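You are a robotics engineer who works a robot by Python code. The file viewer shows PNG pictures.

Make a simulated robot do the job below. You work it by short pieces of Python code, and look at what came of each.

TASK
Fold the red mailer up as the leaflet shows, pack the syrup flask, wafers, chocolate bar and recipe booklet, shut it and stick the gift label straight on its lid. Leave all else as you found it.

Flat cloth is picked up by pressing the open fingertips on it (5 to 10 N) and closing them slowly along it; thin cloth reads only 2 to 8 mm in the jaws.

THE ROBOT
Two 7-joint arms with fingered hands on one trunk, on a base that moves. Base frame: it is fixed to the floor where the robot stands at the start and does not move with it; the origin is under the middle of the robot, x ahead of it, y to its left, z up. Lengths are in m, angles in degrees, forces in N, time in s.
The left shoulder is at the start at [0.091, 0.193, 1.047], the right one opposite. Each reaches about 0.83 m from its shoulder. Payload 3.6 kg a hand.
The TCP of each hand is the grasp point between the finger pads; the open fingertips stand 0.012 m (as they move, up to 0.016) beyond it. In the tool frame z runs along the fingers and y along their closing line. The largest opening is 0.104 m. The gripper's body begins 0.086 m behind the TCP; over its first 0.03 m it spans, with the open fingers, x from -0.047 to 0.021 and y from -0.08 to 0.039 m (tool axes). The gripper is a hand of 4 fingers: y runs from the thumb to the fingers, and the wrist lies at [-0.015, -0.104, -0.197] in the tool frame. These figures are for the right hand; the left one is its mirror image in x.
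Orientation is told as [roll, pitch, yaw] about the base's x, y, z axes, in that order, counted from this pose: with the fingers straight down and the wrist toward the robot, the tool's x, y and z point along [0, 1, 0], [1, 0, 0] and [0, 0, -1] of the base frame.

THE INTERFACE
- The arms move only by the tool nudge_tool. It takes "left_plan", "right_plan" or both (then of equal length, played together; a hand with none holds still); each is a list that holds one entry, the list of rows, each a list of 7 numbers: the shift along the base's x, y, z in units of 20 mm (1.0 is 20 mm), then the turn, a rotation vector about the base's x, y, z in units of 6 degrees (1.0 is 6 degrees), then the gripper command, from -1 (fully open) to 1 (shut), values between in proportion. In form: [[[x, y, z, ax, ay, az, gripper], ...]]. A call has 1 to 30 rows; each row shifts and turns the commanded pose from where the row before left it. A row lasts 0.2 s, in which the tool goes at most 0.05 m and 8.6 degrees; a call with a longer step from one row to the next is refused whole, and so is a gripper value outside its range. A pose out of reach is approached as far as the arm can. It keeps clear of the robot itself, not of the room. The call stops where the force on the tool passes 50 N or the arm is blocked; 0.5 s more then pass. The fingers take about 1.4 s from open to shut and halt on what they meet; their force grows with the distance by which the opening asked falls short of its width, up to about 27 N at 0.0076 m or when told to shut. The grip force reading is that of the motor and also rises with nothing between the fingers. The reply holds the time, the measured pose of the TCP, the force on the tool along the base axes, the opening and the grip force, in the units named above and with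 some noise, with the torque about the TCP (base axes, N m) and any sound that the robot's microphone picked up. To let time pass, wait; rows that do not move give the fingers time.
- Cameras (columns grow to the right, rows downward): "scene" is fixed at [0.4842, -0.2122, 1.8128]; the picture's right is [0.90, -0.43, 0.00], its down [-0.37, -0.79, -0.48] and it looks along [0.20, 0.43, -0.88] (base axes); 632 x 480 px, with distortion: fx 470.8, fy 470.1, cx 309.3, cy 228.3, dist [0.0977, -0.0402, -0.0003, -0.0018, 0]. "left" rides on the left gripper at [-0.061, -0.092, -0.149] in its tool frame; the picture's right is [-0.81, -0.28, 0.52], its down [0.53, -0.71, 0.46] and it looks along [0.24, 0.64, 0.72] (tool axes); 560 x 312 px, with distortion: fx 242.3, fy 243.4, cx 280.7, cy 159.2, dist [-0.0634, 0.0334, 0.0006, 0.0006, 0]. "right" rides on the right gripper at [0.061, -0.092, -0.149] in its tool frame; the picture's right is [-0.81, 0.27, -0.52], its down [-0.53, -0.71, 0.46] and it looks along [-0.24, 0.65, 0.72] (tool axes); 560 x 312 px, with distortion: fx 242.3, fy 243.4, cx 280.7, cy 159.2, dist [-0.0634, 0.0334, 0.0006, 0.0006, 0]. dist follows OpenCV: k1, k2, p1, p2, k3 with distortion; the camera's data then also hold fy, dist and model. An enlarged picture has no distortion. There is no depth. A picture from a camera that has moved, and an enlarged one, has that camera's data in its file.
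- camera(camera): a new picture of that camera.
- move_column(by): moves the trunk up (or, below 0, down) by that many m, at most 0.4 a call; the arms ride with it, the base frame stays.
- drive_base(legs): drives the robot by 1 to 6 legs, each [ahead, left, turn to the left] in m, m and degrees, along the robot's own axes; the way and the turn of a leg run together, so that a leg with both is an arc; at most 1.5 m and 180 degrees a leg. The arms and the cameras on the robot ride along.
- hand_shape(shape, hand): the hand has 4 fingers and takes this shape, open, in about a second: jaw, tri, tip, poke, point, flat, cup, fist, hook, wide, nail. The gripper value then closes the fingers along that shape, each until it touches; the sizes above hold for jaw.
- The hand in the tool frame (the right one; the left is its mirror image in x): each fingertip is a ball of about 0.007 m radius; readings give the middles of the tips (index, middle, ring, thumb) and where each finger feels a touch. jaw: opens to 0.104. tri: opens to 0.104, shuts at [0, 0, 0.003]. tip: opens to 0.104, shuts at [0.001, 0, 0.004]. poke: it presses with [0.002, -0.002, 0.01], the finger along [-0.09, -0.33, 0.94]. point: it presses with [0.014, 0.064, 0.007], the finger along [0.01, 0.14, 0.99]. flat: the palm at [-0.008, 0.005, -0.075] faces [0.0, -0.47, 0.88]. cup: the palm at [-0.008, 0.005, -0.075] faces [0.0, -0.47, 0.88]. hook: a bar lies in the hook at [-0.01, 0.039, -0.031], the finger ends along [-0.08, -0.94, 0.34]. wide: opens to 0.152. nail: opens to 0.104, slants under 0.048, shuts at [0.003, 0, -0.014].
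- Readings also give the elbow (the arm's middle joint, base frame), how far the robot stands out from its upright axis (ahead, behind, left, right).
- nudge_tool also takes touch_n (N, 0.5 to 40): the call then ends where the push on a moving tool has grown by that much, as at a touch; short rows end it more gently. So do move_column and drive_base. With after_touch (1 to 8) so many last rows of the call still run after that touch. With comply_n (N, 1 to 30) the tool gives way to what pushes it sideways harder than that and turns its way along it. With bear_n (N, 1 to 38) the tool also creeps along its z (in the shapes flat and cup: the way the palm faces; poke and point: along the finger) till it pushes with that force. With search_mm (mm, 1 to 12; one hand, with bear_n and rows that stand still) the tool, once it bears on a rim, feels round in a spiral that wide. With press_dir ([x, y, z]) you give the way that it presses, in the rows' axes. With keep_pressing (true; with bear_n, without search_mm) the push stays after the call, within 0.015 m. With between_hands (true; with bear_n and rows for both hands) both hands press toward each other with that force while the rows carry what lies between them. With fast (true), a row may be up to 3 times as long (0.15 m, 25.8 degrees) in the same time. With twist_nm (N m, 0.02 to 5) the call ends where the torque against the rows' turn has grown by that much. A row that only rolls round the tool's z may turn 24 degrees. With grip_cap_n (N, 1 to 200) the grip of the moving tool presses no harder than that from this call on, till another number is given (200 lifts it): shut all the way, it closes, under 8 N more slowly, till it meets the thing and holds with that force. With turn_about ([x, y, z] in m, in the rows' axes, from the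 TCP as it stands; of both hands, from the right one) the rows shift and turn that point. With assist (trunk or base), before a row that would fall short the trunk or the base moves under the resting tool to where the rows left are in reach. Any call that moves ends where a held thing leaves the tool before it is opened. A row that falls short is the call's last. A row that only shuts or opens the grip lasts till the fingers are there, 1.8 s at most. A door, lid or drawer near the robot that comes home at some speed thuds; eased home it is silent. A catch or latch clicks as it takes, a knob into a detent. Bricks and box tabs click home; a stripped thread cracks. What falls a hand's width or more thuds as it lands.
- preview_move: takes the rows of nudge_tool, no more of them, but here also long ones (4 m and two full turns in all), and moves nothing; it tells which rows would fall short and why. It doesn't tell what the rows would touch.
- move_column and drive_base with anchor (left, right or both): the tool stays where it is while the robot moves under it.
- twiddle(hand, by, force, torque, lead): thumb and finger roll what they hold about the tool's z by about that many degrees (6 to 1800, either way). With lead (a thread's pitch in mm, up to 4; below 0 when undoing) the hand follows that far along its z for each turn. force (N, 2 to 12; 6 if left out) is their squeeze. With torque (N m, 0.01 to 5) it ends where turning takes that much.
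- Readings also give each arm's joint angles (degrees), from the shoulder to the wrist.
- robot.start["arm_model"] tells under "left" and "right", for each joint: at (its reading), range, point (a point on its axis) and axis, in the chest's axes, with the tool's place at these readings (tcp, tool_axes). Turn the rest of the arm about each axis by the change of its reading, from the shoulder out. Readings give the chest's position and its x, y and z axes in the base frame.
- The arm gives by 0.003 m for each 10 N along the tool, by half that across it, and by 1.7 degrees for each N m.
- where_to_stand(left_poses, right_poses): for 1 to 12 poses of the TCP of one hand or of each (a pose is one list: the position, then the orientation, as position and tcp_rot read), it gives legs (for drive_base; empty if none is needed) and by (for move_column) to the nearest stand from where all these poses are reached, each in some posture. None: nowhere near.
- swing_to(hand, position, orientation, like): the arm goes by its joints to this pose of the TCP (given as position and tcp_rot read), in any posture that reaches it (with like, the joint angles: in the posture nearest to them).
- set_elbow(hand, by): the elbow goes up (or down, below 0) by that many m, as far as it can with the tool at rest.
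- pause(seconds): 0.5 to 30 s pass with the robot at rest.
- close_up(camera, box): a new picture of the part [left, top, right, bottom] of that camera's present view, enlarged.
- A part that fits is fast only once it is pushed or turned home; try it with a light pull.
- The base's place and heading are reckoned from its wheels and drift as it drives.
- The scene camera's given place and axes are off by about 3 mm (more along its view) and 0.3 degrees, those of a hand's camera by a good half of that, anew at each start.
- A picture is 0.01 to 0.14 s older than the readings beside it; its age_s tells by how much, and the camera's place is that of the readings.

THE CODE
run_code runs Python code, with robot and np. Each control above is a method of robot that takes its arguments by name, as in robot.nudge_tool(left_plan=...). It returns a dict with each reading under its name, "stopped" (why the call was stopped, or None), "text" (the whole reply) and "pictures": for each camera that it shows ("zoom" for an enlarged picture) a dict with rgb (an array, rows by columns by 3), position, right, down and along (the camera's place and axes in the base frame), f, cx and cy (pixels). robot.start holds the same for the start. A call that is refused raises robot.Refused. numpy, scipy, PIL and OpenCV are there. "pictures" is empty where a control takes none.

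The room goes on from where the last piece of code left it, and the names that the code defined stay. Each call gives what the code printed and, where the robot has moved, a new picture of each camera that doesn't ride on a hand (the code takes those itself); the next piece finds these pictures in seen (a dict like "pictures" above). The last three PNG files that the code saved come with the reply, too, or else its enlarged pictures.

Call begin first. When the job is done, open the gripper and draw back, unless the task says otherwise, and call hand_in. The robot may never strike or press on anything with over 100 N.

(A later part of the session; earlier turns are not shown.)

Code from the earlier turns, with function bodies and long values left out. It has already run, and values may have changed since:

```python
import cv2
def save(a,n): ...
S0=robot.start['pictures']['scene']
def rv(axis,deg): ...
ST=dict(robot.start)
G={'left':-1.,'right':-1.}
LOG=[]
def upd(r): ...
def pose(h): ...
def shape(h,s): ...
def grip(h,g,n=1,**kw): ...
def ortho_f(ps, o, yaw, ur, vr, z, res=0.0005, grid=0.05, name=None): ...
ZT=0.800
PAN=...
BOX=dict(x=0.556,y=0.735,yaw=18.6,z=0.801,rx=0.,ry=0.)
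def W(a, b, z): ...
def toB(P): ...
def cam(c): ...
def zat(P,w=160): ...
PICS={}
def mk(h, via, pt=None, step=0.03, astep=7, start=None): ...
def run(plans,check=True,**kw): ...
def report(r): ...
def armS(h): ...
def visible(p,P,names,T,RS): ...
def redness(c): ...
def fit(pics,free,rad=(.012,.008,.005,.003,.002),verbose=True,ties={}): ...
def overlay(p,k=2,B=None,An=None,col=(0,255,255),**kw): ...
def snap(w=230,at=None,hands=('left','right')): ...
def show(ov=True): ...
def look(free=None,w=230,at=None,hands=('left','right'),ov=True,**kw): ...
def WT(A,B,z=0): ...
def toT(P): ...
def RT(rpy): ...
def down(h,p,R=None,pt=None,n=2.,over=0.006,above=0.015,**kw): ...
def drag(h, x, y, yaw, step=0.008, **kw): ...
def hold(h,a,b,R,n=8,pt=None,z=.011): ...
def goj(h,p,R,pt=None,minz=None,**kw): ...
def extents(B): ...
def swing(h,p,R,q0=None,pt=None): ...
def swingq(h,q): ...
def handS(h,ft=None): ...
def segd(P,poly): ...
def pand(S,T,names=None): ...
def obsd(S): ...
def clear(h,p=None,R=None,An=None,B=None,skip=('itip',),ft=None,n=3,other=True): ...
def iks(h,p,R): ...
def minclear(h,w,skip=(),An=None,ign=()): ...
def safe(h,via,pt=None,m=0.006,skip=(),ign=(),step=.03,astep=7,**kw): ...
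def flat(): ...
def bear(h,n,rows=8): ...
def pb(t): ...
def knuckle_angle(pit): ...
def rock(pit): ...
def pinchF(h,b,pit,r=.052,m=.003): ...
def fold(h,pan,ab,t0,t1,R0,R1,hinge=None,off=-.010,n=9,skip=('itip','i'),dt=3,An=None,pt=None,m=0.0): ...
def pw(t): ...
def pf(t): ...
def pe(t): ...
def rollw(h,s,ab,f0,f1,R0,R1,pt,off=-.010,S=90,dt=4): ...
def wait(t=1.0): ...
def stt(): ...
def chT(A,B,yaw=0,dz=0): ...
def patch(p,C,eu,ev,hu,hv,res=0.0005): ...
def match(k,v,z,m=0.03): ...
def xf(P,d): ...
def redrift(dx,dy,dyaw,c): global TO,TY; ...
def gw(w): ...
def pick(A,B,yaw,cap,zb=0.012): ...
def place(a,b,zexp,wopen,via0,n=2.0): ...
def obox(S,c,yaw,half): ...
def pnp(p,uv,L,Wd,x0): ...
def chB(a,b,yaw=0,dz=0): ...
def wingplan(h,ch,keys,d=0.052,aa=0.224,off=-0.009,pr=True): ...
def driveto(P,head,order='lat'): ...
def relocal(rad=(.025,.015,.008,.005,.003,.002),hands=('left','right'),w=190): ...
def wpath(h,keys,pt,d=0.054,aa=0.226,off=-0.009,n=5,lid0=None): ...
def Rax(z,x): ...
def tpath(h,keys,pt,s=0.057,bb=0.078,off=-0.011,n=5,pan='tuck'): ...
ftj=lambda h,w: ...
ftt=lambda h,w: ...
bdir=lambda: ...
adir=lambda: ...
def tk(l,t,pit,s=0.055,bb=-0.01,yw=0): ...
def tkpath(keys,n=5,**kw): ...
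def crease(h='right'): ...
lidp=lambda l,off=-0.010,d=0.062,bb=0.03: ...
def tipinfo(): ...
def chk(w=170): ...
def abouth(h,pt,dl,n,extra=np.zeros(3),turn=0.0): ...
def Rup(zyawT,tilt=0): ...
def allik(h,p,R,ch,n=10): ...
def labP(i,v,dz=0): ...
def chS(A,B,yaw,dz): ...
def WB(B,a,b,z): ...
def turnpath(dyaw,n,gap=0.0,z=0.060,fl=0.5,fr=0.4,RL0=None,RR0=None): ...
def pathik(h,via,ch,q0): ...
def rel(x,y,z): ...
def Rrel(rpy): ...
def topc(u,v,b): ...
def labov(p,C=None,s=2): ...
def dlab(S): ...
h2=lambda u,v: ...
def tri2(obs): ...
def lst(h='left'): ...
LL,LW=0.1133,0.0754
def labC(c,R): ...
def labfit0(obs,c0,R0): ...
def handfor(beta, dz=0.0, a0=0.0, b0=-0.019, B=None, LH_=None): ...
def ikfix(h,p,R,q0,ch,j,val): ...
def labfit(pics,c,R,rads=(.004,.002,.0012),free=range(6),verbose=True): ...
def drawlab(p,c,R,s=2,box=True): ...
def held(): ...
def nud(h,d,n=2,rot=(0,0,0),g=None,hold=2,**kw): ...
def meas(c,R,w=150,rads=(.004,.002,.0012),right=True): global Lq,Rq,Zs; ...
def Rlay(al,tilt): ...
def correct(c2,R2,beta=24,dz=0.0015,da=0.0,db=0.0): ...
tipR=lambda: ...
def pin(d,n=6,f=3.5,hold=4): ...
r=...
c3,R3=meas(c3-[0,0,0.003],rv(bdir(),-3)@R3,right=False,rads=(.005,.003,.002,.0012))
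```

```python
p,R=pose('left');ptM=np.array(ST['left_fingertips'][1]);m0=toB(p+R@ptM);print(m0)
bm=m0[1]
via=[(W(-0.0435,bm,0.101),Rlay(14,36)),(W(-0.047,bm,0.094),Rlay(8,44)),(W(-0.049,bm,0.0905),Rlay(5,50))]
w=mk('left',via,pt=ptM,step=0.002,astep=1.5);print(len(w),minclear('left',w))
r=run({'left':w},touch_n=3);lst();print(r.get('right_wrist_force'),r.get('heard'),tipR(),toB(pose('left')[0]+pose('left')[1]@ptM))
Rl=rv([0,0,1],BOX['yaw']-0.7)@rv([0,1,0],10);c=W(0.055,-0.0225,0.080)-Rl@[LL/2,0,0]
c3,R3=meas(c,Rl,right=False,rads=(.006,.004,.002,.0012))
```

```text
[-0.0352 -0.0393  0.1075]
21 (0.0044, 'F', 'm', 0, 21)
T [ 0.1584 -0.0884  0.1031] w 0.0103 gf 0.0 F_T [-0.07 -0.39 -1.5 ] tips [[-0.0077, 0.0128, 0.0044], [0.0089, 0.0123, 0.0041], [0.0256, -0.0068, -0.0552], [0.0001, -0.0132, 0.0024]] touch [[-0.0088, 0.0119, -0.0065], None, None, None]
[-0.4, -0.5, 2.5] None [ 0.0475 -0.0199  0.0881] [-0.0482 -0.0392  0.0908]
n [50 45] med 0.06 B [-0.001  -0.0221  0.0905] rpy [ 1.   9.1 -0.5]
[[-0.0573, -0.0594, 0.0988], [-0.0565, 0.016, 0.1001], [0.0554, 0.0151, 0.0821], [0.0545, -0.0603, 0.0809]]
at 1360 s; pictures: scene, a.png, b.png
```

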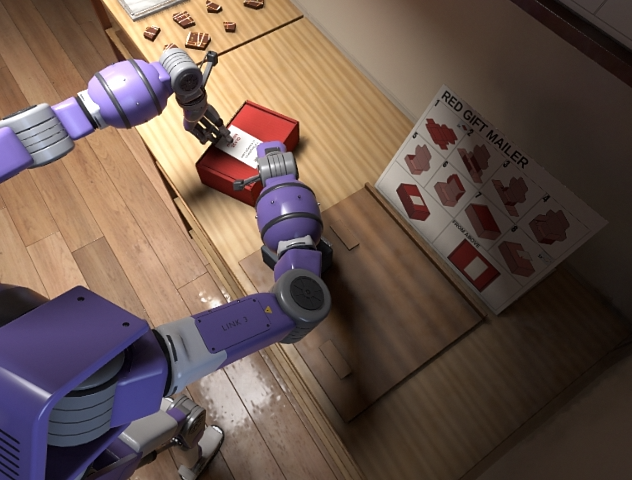

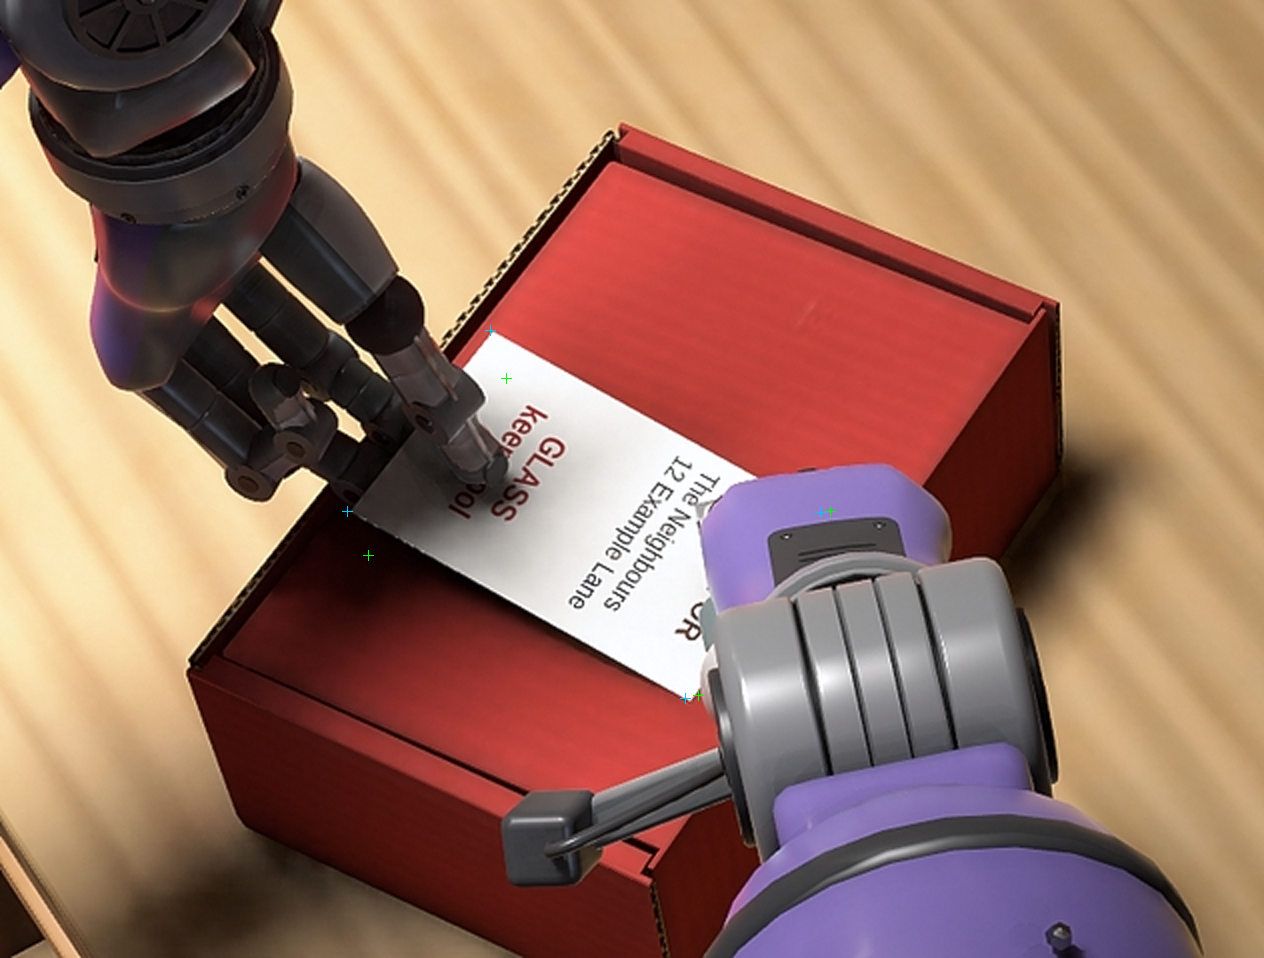

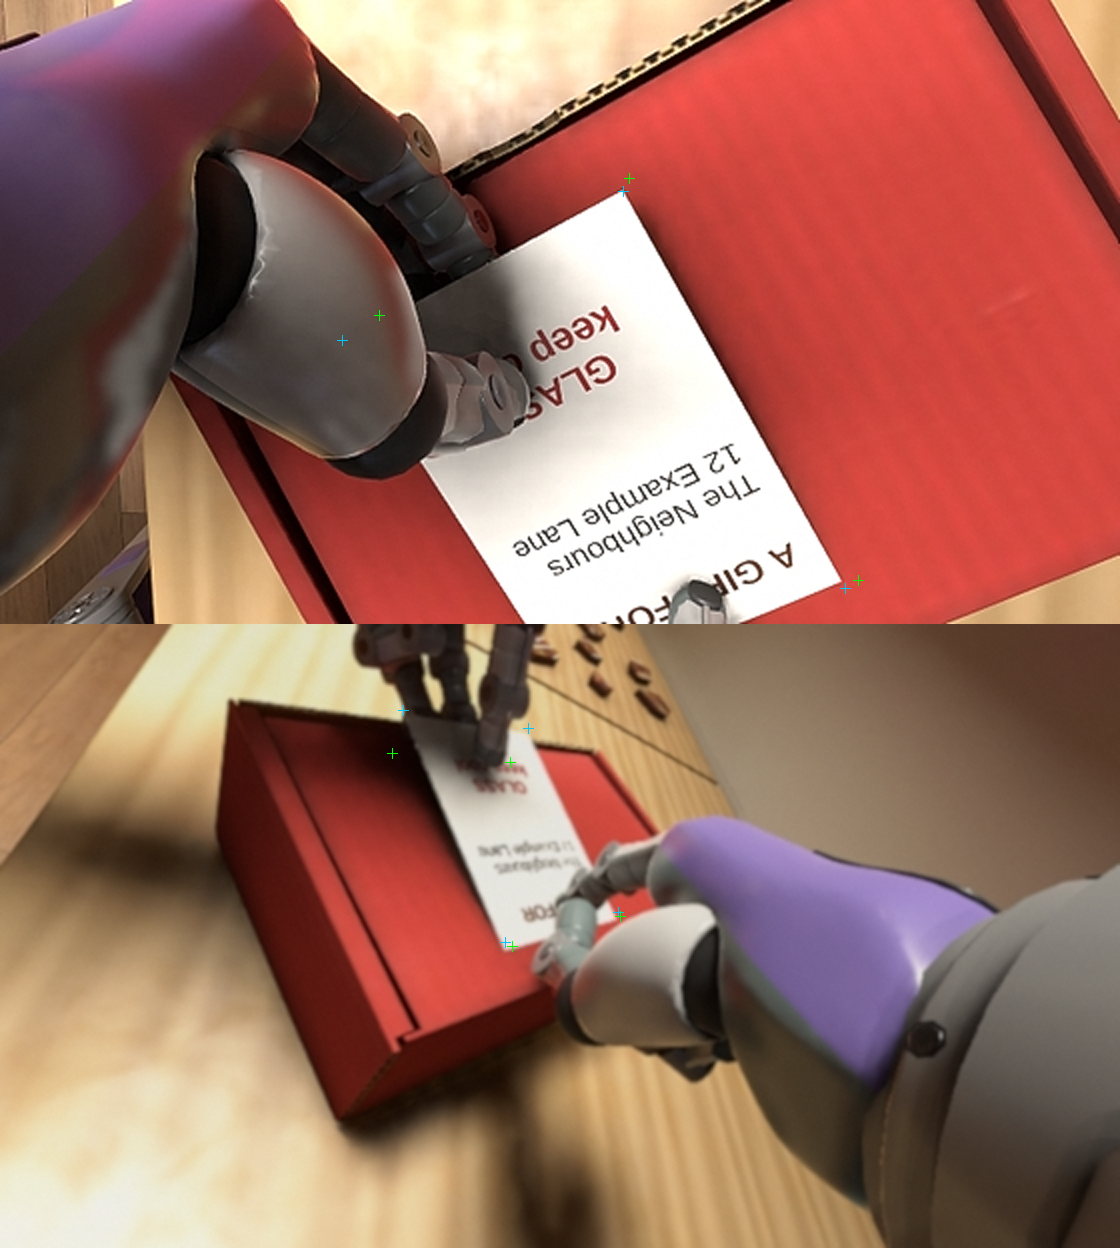

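```python
r=nud('left',-0.021*adir()+[0,0,0.001],n=26,hold=3,touch_n=3);lst();print(r.get('right_mean force'),r.get('heard'),tipR())
Rl=rv([0,0,1],BOX['yaw']-0.5)@rv([0,1,0],-1.8);c=W(0.055,-0.0225,0.080)-Rl@[LL/2,0,0]
c3,R3=meas(c,Rl,right=False,rads=(.006,.004,.002,.0012))
```

```text
T [ 0.1482 -0.0709  0.1026] w 0.0112 gf 0.0 F_T [0.52 0.62 0.6 ] tips [[-0.0077, 0.0128, 0.0044], [0.0087, 0.0131, 0.0038], [0.0256, -0.0068, -0.0552], [0.0001, -0.0132, 0.0024]] touch None
[-0.08, -0.33, 3.97] None [ 0.0486 -0.0205  0.0859]
n [61 43] med 0.03 B [-0.002  -0.0211  0.0774] rpy [ 0.9 -2.7 -0.7]
[[-0.059, -0.0581, 0.0741], [-0.0581, 0.0173, 0.0754], [0.055, 0.016, 0.0807], [0.0542, -0.0594, 0.0795]]
at 1366 s; pictures: scene, a.png, b.png
```

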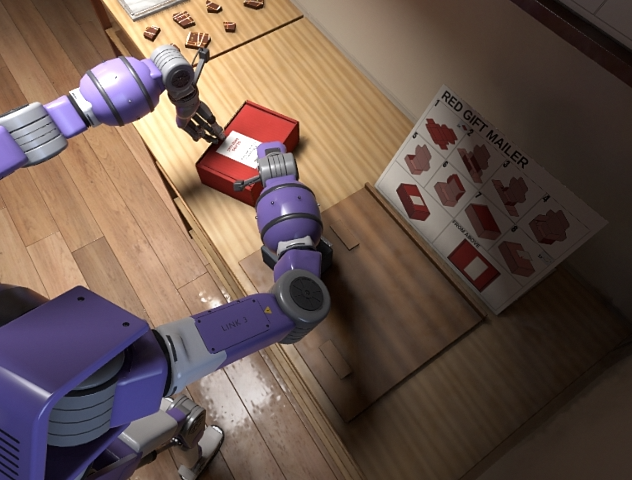

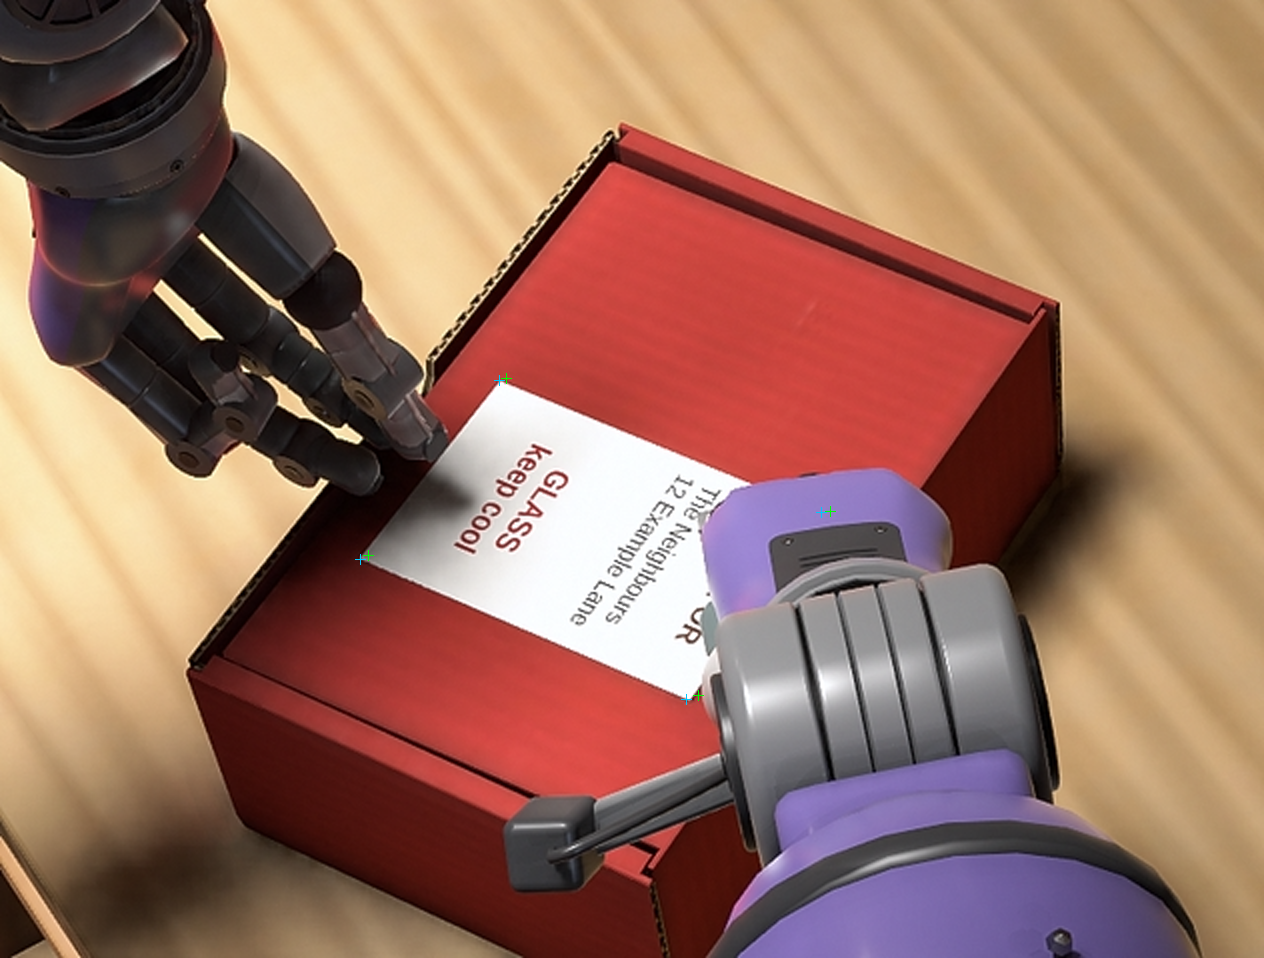

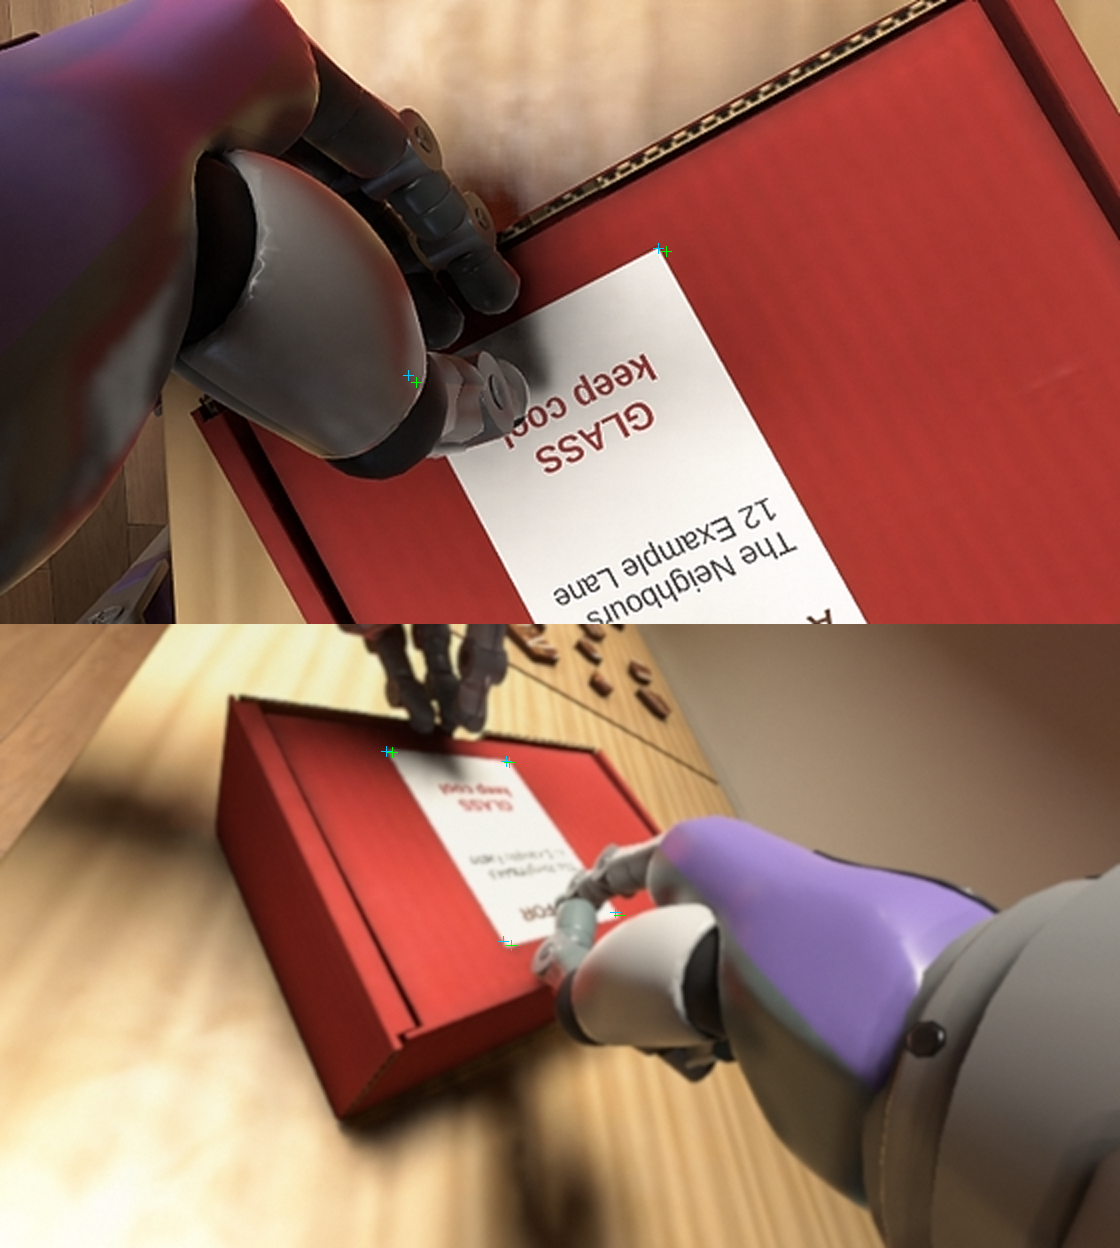

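```python
nud('left',-0.03*adir()+[0,0,0.02],n=4,hold=0,touch_n=3)
nud('left',-0.04*adir()+[0,0,0.07],n=4,hold=0)
def press(f,n=10):
    r=upd(robot.nudge_tool(right_plan=[[[0,0,0,0,0,0,G['right']]]*n],bear_n=f,press_dir=[0,0,-1]));report(r)
    print('at',tipR().round(4),'F',r.get('right_wrist_force'),r.get('right_mean force'),r.get('heard'));return r
press(6)
def dab(a,b,f,n=10):
    nud('right',[0,0,0.010],n=2,hold=1)
    t=tipR();nud('right',(a-t[0])*adir()+(b-t[1])*bdir()+[0,0,0.092-t[2]],n=max(2,int(np.hypot(a-t[0],b-t[1])/0.015)+1),hold=1)
    nud('right',[0,0,-0.014],n=7,hold=0,touch_n=2.5)
    return press(f,n)
dab(-0.002,-0.021,6)
print({k:np.round(np.ptp(np.array(v[3]),axis=0),4).tolist() for k,v in PAN.items() if k in('lid','tuck','WL','WR','F','B')})
```

```text
at [ 0.0471 -0.0187  0.0853] F [0.9, -0.3, 5.2] [-0.39, -1.14, 5.1] None
STOPPED: stopped in row 7 (right hand): the force on the tool changed by as much as was asked; the commanded 
at [-0.003  -0.021   0.0838] F [0.0, -1.3, 5.1] [-0.05, -1.54, 4.98] None
{'F': [0.078, 0.23], 'B': [0.078, 0.23], 'lid': [0.1497, 0.214], 'tuck': [0.072, 0.205], 'WL': [0.14, 0.069], 'WR': [0.14, 0.069]}
at 1379 s; pictures: scene
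```

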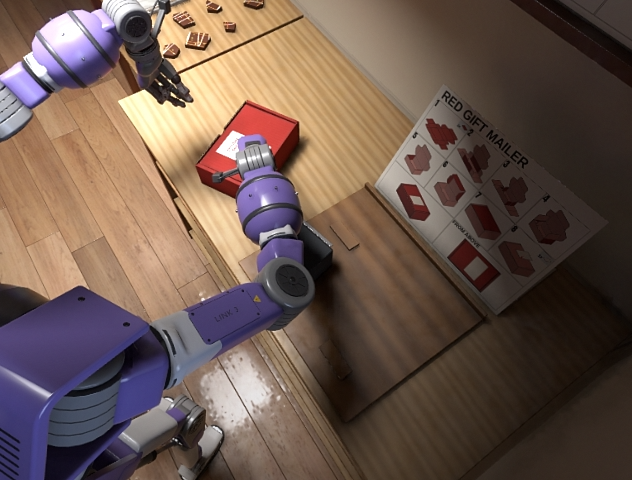

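```python
press(11,16)
for a,b in ((-0.045,-0.021),(-0.045,-0.046),(-0.002,-0.046),(0.042,-0.046),(0.042,-0.021),(0.042,0.004),(-0.002,0.004),(-0.045,0.004)):
    dab(a,b,9,n=12)
nud('right',[0,0,0.015],n=2,hold=1)
```

```text
at [-0.0037 -0.0198  0.0829] F [0.1, -1.9, 9.8] [-0.2, -2.96, 10.22] None
STOPPED: stopped in row 6 (right hand): the force on the tool changed by as much as was asked; the commanded 
at [-0.044  -0.0205  0.0822] F [-0.6, -0.2, 7.5] [-0.32, -1.4, 7.2] None
STOPPED: stopped in row 7 (right hand): the force on the tool changed by as much as was asked; the commanded 
at [-0.0454 -0.0443  0.082 ] F [-0.1, -1.4, 9.1] [0.22, -1.7, 7.28] None
STOPPED: stopped in row 7 (right hand): the force on the tool changed by as much as was asked; the commanded 
at [-0.0018 -0.0465  0.0832] F [1.1, -0.2, 10.3] [0.49, -0.82, 7.46] None
STOPPED: stopped in row 5 (right hand): the force on the tool changed by as much as was asked; the commanded 
at [ 0.0423 -0.0452  0.0851] F [0.1, -2.0, 8.7] [-0.19, -2.71, 7.21] None
STOPPED: stopped in row 6 (right hand): the force on the tool changed by as much as was asked; the commanded 
at [ 0.0397 -0.0231  0.0845] F [1.3, -0.8, 9.1] [-0.02, -1.39, 7.39] None
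STOPPED: stopped in row 6 (right hand): the force on the tool changed by as much as was asked; the commanded 
at [0.0424 0.0046 0.0838] F [-0.4, -1.3, 8.4] [-0.44, -1.55, 7.1] None
STOPPED: stopped in row 7 (right hand): the force on the tool changed by as much as was asked; the commanded 
at [-0.0022  0.0042  0.0831] F [-0.8, -1.7, 8.2] [-0.58, -1.41, 7.46] None
STOPPED: stopped in row 7 (right hand): the force on the tool changed by as much as was asked; the commanded 
at [-0.0436  0.004   0.0815] F [-0.6, -3.1, 9.4] [0.02, -2.4, 7.49] None
at 1436 s; pictures: scene
```

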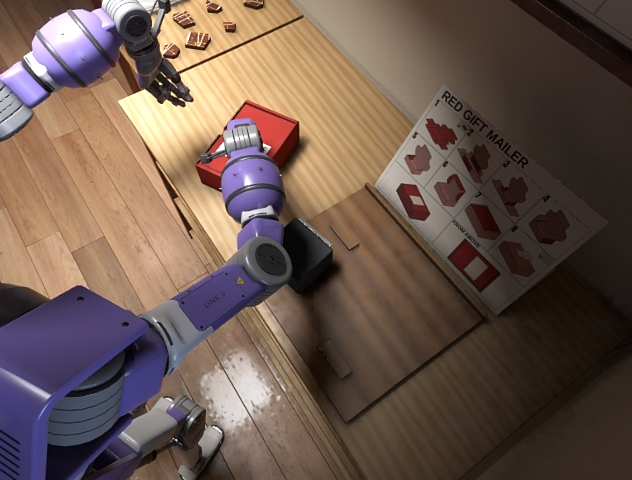

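```python
p,R=pose('right');safe('right',[(p+[0,0,0.07],R),(rel(0.46,-0.28,0.30),Rrel([0,-25,20]))],m=0.004)
wait(1)
look(['x','y','yaw','lid'],w=150,at=W(0,0,0.07),rad=(.005,.003,.002),ov=False)
Zs=PICS['scene'];fit([Zs],['x','y','yaw'],rad=(.003,.002))
Rl=rv([0,0,1],BOX['yaw']-0.5)@rv([0,1,0],-1.8)
c3,R3=labfit([Zs],W(-0.002,-0.021,0.0778),Rl,free=(0,1,5))
o=ortho_f([Zs],[BOX['x'],BOX['y']],BOX['yaw'],(-0.1,0.1),(-0.14,0.14),ZT+0.078,res=0.00025,grid=None);save(o,'c.png')
```

```text
fit {'x': 663.9, 'y': 541.6, 'yaw': -51.7, 'lid': (90.5, 70)} med 0.48
fit {'x': 663.6, 'y': 541.4, 'yaw': -51.7} med 0.26
n [96] med 0.3 B [-0.0006 -0.0213  0.0778] rpy [-0.  -1.8 -0.4]
at 1441 s; pictures: scene, a.png, b.png, c.png
```

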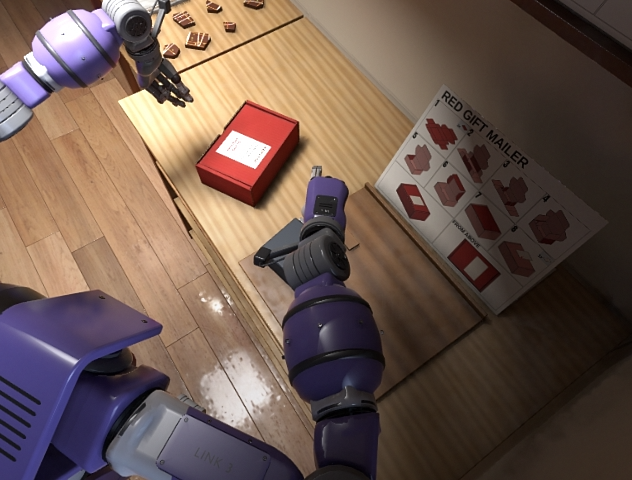

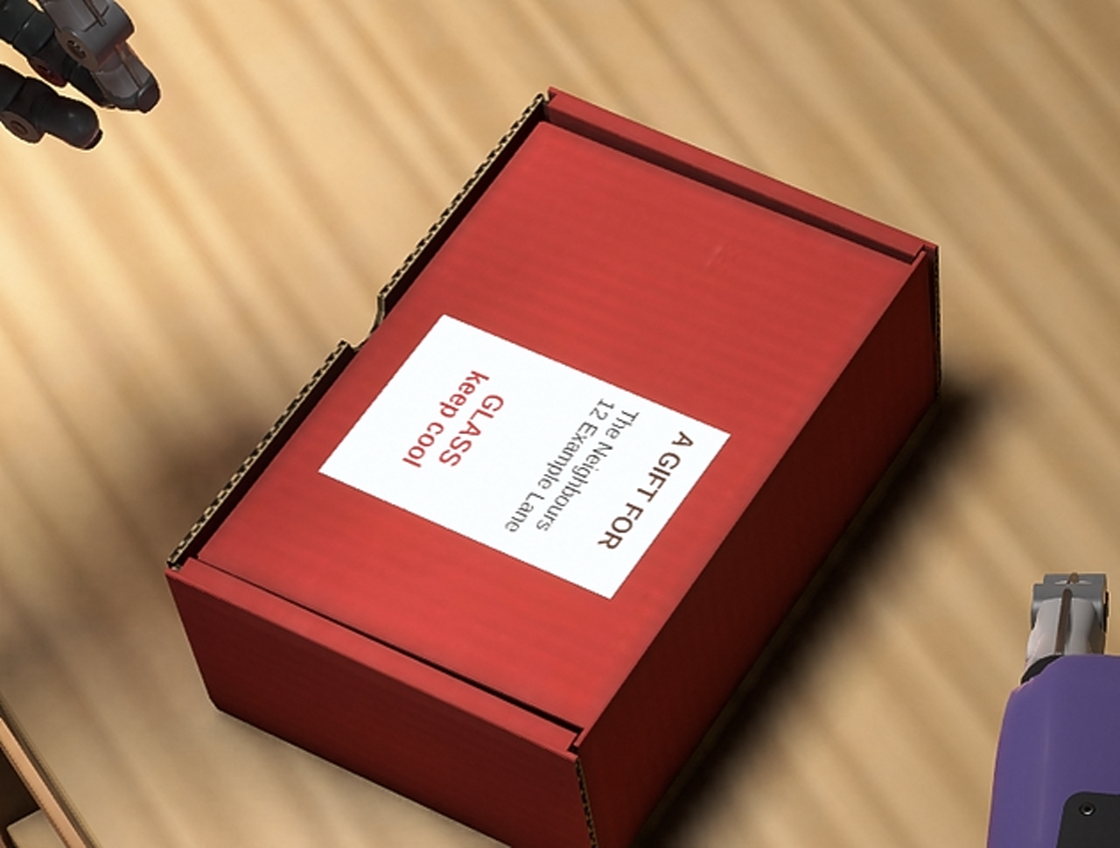

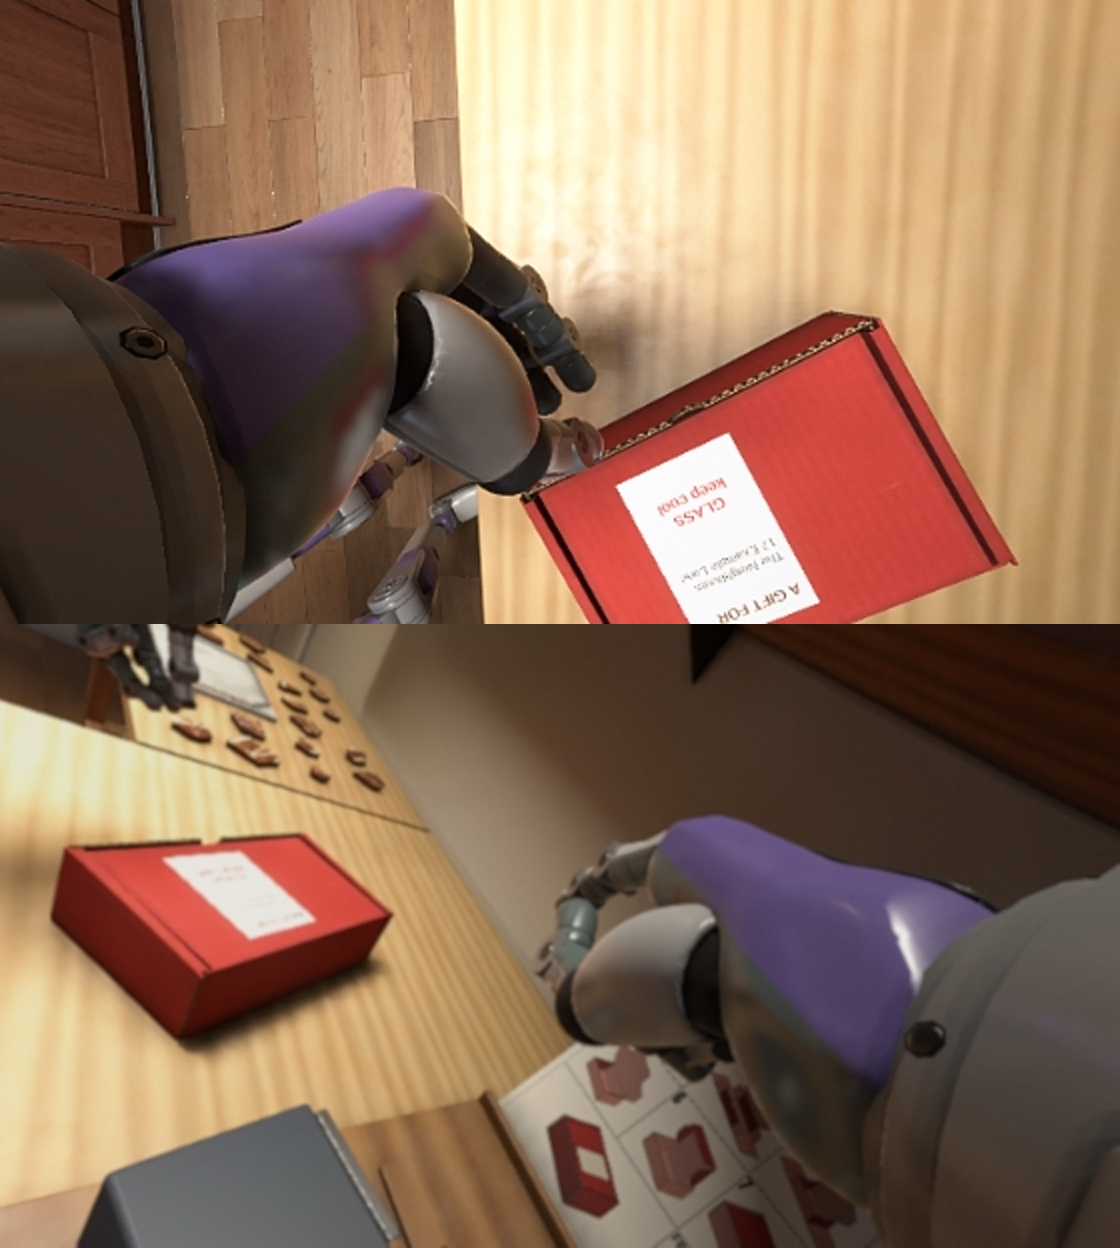

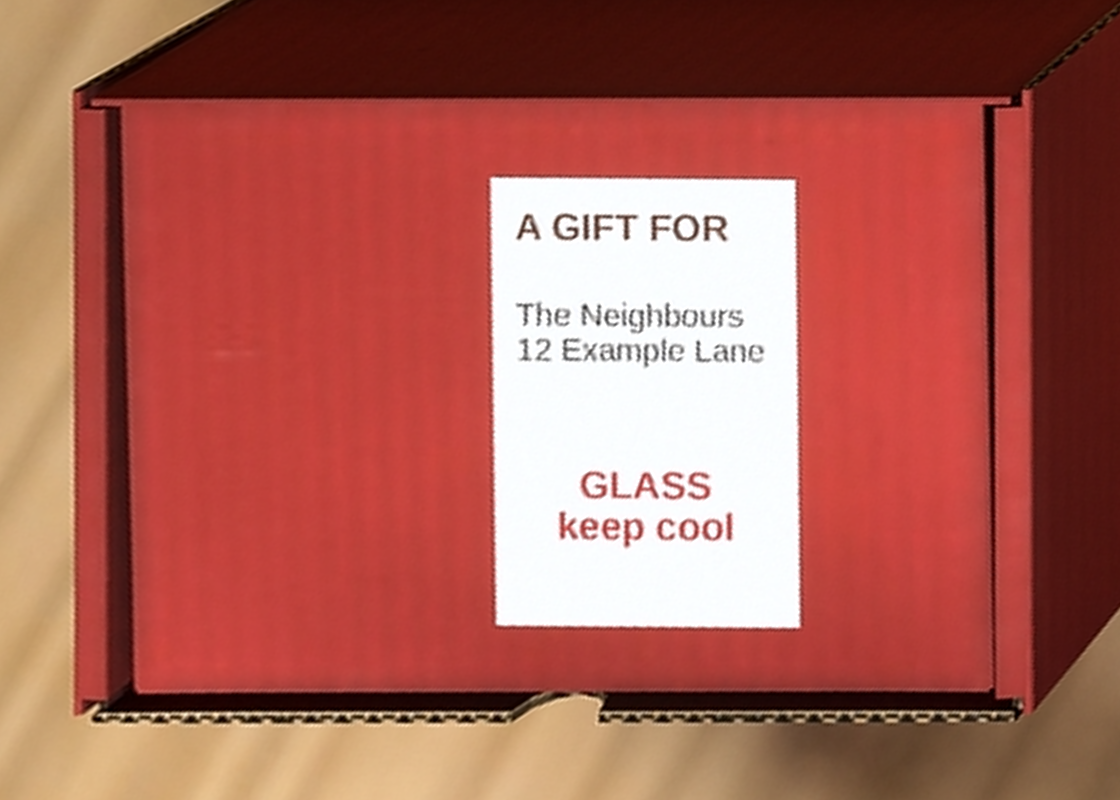

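```python
nud('left',[0,0,0.06],n=3,hold=0)
shape('left','jaw');shape('right','jaw')
grip('left',-1,1,grip_cap_n=200)
print(ST['left_grip_width'],ST['right_grip_width'],toT(pose('left')[0]),toT(pose('right')[0]))
r=upd(robot.drive_base(legs=[[-0.32,0,0]]));report(r)
wait(5)
s=cam('scene')
save(np.hstack([S0['rgb'],s['rgb']]),'a.png')
Zf=zat(W(0,0,0.06),150);save(cv2.resize(Zf['rgb'],None,fx=1.6,fy=1.6,interpolation=cv2.INTER_CUBIC),'b.png')
fit([Zf],['x','y','yaw','lid'],rad=(.003,.002));labfit([Zf],c3,R3,free=(0,1,5))
print(toT(pose('left')[0]),toT(pose('right')[0]),[ (r_.get('time'),r_['heard']) for r_ in LOG[-90:] if r_.get('heard')])
```

```text
0.099 0.1011 [ 0.1157 -0.007   0.2532] [ 0.1683 -0.4715  0.3005]
fit {'x': 663.6, 'y': 541.4, 'yaw': -51.7, 'lid': (90.6, 30)} med 0.22
n [96] med 0.3 B [-0.0006 -0.0213  0.0778] rpy [-0.  -1.8 -0.4]
[-0.1625 -0.1451  0.2529] [-0.1071 -0.6087  0.3016] []
at 1452 s; pictures: scene, a.png, b.png
```

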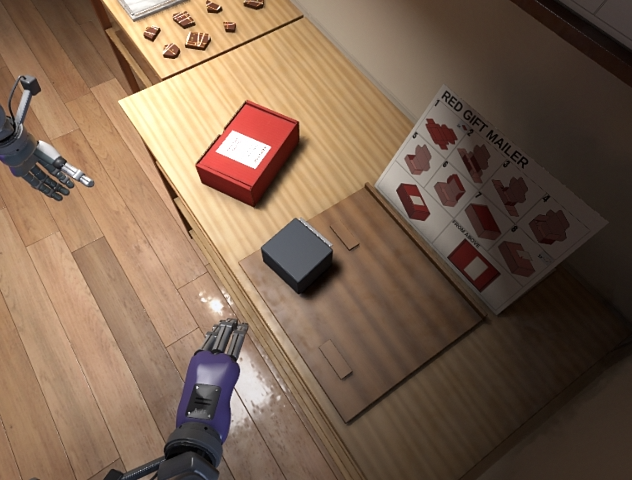

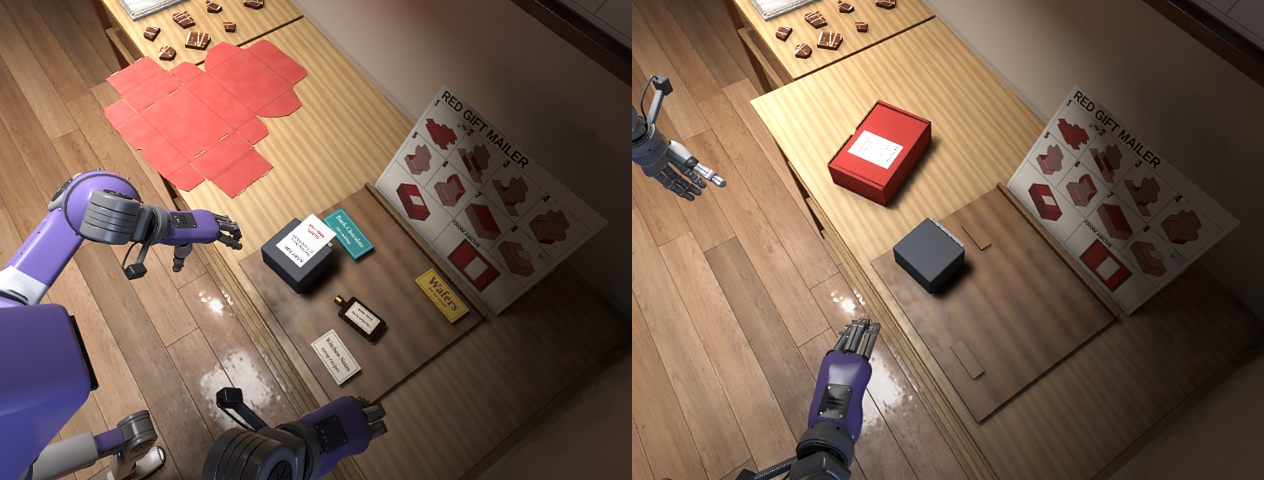

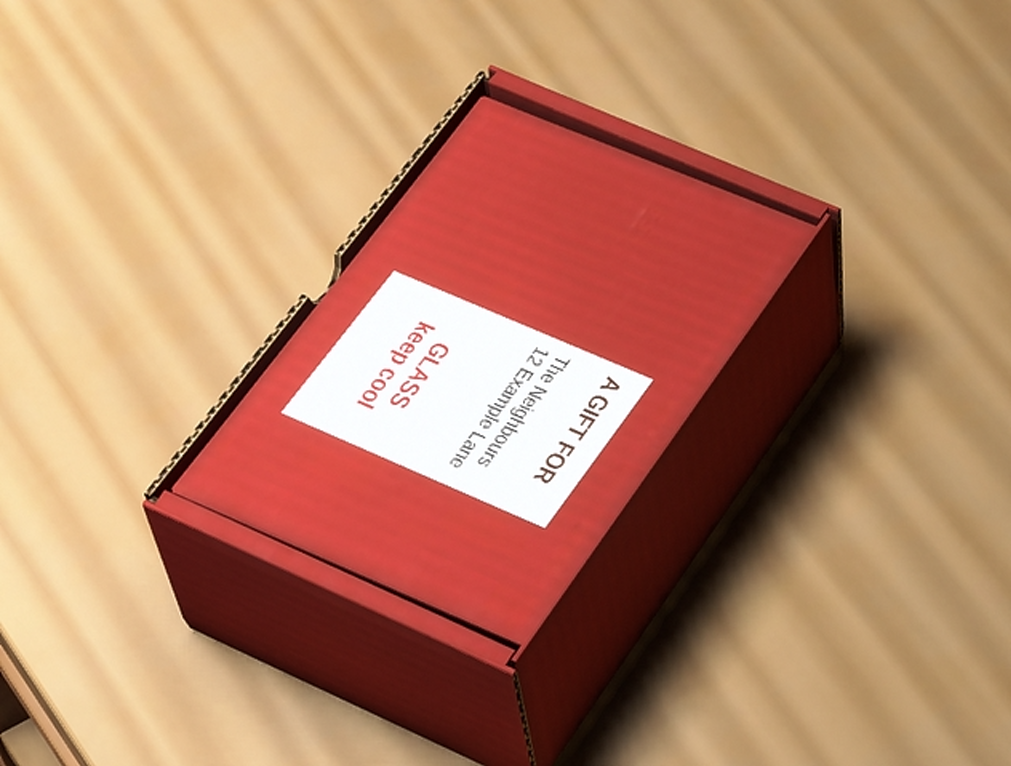

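Request:
hand_in()

```text
Handed in.
```

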